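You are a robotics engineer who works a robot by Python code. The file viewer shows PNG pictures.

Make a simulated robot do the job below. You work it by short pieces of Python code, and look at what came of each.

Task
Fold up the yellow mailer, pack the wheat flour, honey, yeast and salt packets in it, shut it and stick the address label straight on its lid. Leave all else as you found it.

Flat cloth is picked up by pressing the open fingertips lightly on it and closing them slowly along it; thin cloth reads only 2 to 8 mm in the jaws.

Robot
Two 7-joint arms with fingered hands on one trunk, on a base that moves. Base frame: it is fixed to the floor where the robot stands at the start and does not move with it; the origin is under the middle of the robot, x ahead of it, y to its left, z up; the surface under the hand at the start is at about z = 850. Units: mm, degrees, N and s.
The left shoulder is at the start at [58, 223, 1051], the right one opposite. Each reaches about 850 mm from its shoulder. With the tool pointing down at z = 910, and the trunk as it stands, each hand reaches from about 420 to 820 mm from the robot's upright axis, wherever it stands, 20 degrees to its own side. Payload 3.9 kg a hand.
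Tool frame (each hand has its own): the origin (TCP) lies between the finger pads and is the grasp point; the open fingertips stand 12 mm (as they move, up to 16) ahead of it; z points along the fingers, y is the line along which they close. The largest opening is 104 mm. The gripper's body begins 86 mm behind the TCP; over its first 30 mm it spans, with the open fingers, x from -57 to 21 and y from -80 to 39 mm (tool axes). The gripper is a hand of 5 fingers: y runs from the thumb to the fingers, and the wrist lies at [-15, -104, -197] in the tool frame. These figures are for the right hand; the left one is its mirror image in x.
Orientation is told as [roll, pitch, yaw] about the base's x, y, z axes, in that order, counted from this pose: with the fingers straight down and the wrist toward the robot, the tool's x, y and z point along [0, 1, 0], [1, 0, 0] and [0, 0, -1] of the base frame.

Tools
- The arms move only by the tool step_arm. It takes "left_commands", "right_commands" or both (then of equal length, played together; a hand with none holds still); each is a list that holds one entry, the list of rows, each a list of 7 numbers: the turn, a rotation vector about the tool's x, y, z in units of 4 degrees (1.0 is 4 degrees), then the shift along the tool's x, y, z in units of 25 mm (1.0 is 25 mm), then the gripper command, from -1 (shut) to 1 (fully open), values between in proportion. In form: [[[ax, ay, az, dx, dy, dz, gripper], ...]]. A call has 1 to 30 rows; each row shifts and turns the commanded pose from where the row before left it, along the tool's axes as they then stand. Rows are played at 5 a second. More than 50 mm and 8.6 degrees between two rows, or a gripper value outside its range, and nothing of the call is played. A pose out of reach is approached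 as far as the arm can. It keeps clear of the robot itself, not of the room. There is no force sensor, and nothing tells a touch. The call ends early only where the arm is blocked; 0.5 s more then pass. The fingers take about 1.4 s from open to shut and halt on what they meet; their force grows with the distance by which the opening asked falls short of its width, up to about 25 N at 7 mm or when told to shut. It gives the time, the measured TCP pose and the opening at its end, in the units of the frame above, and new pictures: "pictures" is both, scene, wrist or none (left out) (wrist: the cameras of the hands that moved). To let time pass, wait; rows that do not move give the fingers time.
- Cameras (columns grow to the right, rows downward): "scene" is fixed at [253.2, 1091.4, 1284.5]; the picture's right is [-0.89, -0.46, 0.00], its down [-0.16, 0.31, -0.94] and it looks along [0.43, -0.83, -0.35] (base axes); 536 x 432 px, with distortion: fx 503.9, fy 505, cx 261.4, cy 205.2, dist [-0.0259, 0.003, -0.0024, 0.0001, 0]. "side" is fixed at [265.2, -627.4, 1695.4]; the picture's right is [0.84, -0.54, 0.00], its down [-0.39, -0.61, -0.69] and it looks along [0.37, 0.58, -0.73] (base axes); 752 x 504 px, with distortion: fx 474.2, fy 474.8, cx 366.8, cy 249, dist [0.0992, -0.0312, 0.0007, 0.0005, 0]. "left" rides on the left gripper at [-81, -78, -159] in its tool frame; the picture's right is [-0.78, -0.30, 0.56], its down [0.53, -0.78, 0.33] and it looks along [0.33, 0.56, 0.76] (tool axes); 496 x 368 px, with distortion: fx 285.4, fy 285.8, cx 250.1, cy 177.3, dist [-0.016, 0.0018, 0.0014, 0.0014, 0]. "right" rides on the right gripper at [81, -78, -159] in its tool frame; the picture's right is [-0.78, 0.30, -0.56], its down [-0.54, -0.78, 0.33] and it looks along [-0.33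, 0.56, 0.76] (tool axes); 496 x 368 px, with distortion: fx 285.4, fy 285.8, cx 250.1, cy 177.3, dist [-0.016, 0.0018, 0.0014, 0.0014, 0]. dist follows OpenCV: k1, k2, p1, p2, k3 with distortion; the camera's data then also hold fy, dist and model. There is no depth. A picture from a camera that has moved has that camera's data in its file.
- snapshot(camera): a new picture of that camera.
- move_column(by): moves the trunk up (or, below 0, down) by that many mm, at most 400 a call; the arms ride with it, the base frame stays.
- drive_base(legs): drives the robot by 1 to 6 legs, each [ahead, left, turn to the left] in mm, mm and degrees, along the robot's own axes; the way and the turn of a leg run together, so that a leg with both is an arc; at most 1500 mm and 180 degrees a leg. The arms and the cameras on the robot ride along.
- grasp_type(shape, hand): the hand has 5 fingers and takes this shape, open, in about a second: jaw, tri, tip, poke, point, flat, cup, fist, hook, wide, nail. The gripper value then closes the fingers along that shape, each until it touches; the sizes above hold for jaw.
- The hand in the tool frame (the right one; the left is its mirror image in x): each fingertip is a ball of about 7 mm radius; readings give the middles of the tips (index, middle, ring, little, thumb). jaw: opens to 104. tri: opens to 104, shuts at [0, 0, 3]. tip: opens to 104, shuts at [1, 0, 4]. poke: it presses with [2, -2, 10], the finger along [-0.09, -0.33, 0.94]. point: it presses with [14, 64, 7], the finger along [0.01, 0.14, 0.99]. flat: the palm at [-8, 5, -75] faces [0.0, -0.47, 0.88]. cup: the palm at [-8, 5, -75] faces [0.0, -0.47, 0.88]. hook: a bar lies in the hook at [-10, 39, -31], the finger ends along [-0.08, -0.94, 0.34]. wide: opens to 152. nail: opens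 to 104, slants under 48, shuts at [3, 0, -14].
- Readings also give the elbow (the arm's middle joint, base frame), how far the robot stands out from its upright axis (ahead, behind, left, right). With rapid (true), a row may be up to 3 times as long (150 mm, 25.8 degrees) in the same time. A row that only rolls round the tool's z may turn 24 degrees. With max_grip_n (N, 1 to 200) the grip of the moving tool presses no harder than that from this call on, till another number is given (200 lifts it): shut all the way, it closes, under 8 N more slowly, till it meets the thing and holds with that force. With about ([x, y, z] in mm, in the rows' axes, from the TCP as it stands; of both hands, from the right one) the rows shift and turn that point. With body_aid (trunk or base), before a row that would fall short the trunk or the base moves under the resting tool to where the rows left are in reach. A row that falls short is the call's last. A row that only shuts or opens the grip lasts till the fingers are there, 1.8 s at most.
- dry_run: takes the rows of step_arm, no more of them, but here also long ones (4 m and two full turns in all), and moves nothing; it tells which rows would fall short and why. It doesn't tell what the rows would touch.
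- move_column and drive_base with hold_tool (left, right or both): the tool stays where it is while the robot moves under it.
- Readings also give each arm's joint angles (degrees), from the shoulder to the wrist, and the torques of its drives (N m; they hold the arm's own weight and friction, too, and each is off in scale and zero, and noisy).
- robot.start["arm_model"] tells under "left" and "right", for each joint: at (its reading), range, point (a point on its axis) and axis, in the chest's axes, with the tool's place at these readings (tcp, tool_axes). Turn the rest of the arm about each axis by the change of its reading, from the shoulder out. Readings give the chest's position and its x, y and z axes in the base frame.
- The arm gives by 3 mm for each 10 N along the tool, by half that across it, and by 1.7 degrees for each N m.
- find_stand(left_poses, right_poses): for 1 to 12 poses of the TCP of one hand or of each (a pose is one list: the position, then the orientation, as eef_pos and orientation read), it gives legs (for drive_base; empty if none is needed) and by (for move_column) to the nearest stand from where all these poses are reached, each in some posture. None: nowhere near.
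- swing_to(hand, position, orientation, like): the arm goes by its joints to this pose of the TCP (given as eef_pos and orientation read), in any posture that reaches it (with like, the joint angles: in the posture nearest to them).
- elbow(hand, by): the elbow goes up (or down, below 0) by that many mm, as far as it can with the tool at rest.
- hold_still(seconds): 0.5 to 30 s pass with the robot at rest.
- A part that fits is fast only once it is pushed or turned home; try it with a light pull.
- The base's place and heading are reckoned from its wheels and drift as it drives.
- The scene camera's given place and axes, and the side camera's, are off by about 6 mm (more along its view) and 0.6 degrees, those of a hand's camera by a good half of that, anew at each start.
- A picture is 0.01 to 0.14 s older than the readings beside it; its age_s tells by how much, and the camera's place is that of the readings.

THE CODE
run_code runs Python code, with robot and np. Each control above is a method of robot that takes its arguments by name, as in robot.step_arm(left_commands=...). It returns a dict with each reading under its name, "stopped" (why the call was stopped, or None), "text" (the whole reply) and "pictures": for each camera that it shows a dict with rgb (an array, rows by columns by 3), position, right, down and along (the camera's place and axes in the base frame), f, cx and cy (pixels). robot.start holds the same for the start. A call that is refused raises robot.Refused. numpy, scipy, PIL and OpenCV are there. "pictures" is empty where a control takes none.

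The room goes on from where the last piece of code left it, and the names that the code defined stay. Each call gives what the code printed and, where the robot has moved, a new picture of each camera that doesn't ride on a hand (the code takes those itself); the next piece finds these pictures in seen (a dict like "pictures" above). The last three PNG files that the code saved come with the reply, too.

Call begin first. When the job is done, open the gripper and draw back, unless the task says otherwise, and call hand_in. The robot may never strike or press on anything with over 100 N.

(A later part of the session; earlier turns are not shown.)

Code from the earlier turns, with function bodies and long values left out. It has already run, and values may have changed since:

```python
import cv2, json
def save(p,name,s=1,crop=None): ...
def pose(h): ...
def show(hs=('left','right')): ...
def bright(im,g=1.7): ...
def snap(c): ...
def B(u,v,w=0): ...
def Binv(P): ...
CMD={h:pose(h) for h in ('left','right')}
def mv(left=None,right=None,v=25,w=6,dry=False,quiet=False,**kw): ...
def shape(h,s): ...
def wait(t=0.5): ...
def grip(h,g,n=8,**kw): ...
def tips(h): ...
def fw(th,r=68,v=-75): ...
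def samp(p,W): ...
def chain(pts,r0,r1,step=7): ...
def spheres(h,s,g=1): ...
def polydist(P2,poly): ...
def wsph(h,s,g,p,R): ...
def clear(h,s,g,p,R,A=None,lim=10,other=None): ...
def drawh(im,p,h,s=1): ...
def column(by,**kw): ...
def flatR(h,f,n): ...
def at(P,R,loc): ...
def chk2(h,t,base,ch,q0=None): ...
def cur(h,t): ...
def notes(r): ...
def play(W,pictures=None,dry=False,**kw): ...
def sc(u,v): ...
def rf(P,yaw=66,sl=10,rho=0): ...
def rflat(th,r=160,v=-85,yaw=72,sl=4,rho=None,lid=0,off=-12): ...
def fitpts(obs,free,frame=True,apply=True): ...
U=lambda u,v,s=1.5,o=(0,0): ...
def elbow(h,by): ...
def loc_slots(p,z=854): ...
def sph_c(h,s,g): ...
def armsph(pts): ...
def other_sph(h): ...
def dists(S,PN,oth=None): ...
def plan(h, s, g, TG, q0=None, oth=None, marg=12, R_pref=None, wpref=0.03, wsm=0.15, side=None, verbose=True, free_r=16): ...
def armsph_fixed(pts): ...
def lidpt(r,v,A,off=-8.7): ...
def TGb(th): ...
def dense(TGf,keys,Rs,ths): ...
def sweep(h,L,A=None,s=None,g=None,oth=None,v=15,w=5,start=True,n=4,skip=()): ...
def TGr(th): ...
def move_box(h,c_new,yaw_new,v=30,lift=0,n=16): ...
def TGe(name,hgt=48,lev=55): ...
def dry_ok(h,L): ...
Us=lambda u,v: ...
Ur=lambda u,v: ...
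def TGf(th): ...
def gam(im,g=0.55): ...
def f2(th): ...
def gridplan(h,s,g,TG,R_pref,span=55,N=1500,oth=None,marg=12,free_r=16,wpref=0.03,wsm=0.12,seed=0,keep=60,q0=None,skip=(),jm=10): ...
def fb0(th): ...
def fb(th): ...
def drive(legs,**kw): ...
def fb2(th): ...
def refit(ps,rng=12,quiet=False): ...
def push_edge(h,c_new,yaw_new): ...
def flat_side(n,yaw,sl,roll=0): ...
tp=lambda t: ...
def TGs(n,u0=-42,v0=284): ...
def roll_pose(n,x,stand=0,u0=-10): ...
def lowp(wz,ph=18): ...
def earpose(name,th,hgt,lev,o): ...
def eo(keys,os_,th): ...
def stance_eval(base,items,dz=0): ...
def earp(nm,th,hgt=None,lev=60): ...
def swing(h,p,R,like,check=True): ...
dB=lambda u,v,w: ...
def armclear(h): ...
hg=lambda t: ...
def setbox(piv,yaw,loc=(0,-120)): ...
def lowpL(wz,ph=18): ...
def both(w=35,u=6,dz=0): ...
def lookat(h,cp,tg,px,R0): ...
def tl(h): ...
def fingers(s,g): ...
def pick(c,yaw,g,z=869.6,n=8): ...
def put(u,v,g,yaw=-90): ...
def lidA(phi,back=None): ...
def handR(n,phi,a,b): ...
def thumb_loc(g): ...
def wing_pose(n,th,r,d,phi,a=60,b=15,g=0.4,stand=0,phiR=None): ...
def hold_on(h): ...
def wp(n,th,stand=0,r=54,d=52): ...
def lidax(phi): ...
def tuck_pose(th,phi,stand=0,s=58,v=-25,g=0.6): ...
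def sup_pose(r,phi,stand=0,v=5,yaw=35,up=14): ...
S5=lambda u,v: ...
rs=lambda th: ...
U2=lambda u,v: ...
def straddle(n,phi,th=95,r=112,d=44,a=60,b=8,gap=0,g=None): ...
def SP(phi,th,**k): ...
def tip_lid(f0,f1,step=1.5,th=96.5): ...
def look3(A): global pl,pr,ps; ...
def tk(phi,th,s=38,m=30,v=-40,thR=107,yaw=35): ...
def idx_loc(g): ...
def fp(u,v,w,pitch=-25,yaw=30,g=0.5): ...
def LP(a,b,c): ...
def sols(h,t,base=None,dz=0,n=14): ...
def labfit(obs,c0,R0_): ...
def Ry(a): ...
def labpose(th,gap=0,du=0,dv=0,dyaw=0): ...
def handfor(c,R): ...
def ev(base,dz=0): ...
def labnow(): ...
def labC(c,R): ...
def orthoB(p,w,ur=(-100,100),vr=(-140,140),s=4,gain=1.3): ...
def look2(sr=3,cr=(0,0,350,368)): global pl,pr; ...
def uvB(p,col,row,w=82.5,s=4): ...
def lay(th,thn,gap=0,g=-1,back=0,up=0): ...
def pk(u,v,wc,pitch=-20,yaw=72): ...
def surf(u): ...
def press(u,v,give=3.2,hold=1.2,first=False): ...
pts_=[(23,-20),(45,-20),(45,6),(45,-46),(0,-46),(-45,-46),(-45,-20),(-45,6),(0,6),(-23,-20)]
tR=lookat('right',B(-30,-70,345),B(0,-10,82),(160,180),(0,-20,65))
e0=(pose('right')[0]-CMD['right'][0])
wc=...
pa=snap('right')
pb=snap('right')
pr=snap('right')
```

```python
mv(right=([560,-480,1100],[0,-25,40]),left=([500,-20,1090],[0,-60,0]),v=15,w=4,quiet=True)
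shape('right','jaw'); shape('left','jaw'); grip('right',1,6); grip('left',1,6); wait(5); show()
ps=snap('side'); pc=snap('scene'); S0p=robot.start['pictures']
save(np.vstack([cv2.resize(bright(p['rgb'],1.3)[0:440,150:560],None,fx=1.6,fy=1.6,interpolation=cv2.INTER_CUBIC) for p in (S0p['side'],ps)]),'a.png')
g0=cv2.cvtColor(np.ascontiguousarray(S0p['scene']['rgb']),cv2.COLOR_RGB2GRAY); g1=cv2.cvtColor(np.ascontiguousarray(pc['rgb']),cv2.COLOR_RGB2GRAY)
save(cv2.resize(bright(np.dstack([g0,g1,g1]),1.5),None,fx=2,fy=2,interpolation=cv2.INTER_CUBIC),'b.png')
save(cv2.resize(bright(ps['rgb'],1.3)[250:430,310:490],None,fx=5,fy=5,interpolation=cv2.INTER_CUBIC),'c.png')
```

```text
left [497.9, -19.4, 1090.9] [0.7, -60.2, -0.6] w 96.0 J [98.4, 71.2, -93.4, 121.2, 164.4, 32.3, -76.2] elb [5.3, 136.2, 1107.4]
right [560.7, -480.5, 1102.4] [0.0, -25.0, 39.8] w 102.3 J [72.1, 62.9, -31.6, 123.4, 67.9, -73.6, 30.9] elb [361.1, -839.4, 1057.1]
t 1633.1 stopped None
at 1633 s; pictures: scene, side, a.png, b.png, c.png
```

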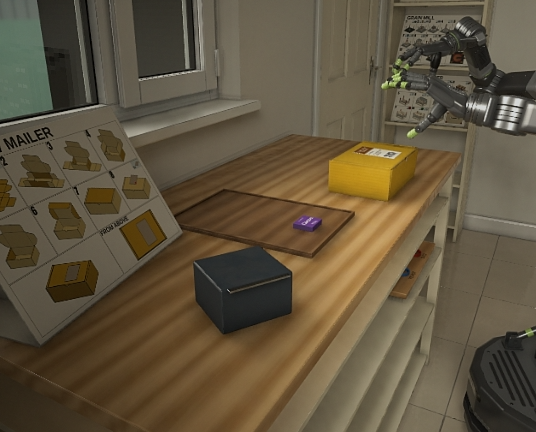

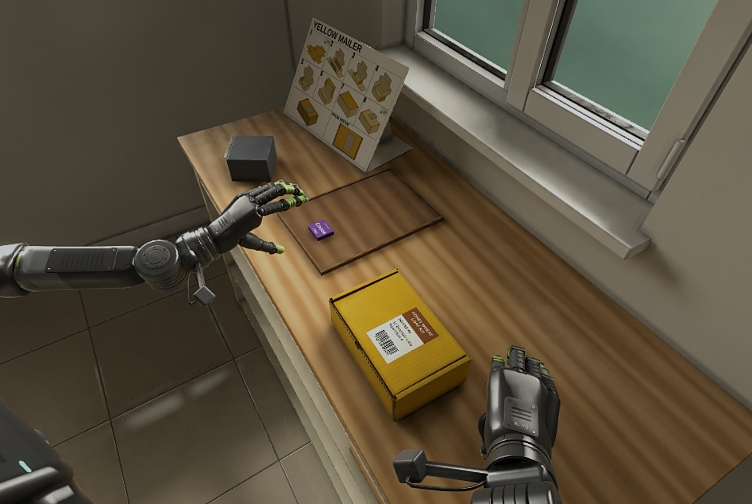

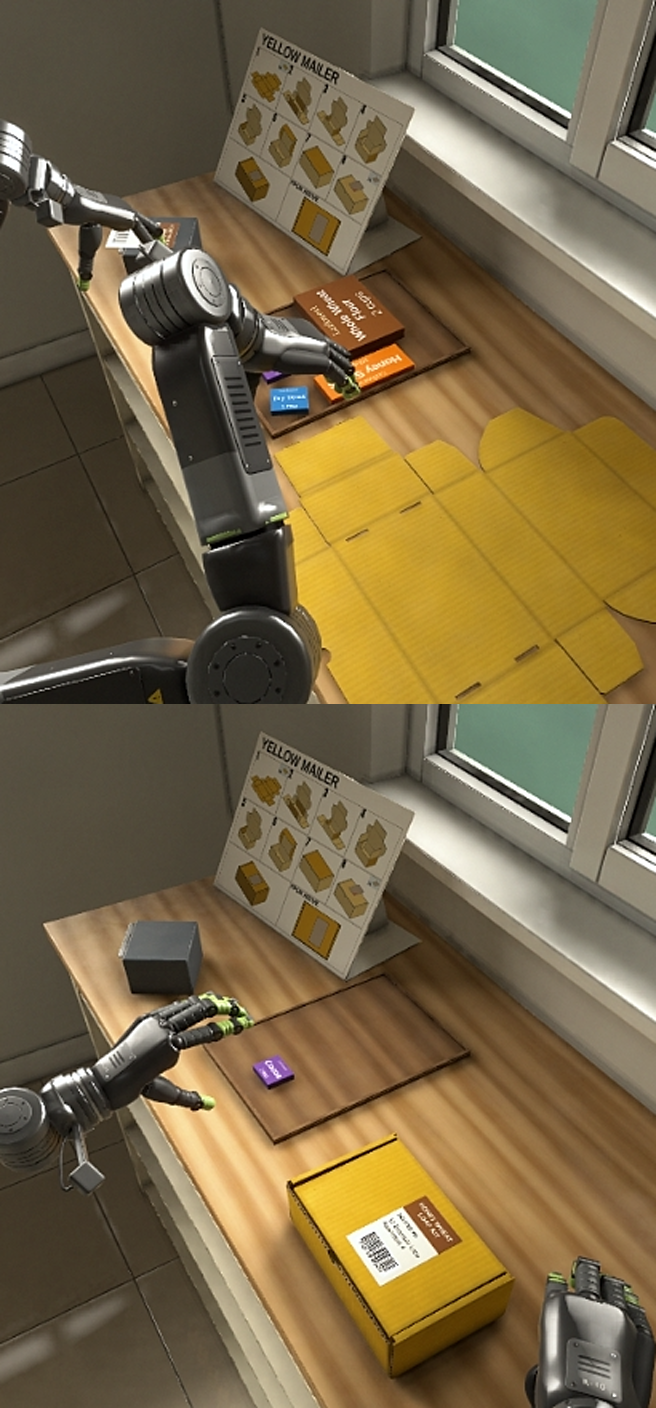

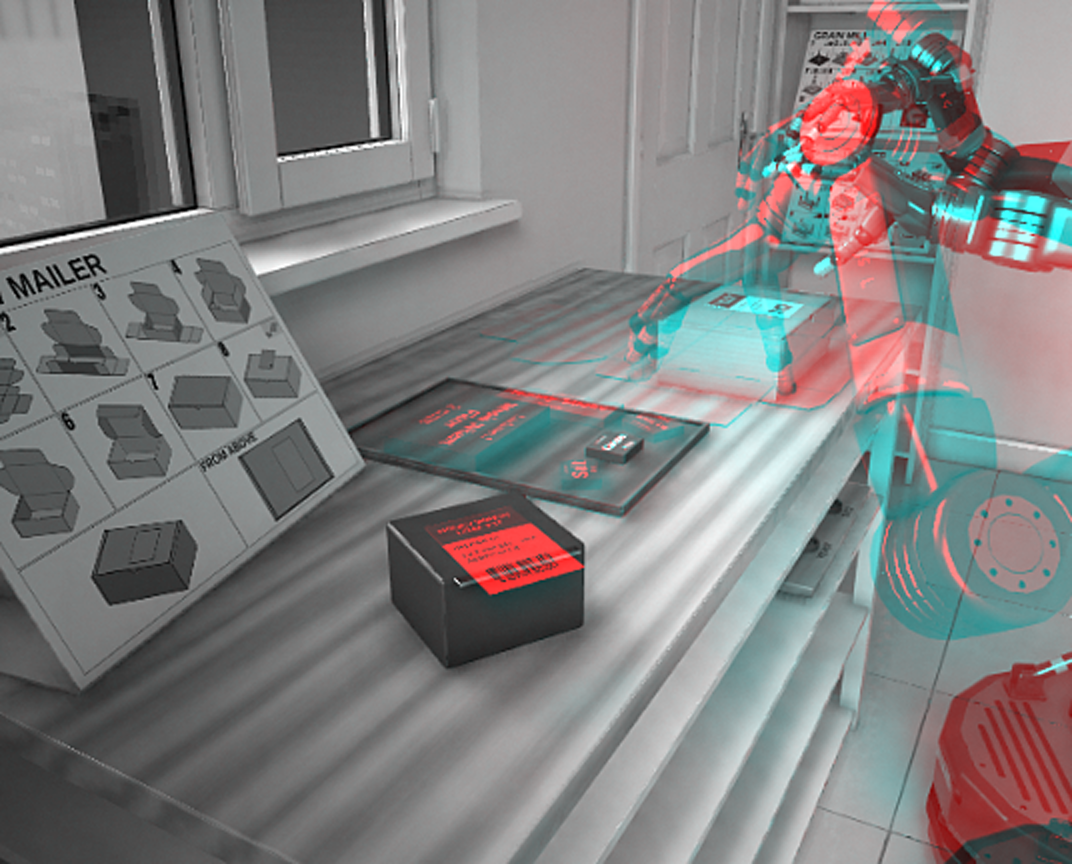

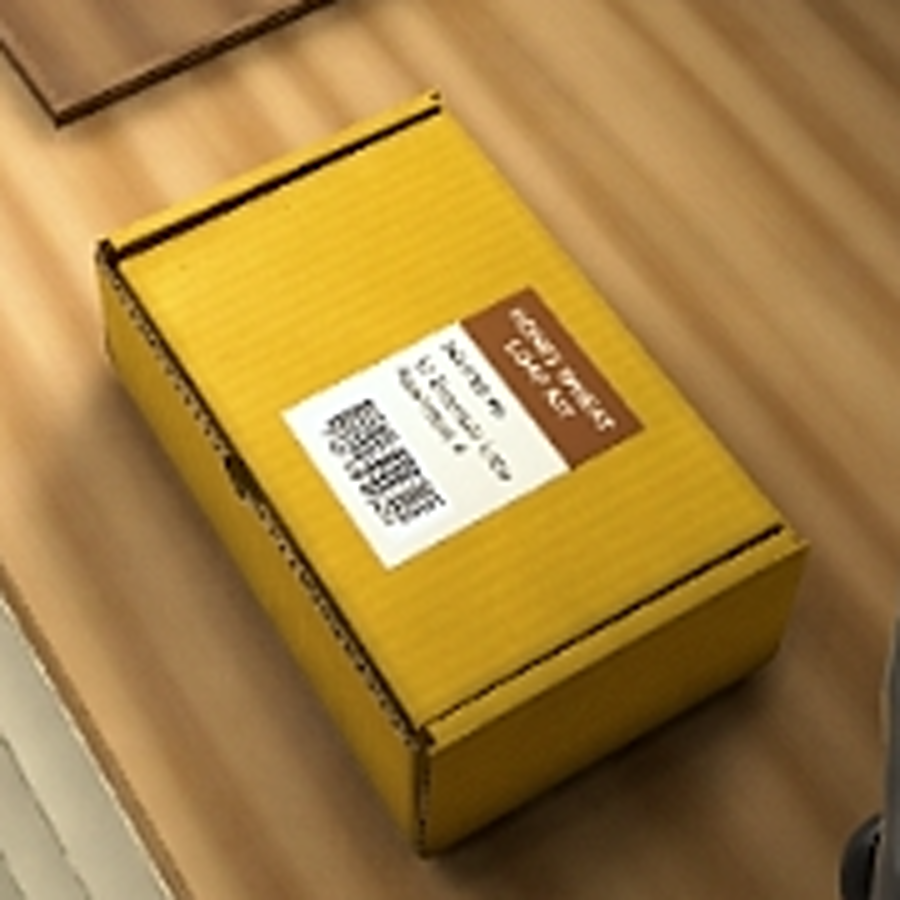

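Request:
hand_in()

```text
Handed in.
```

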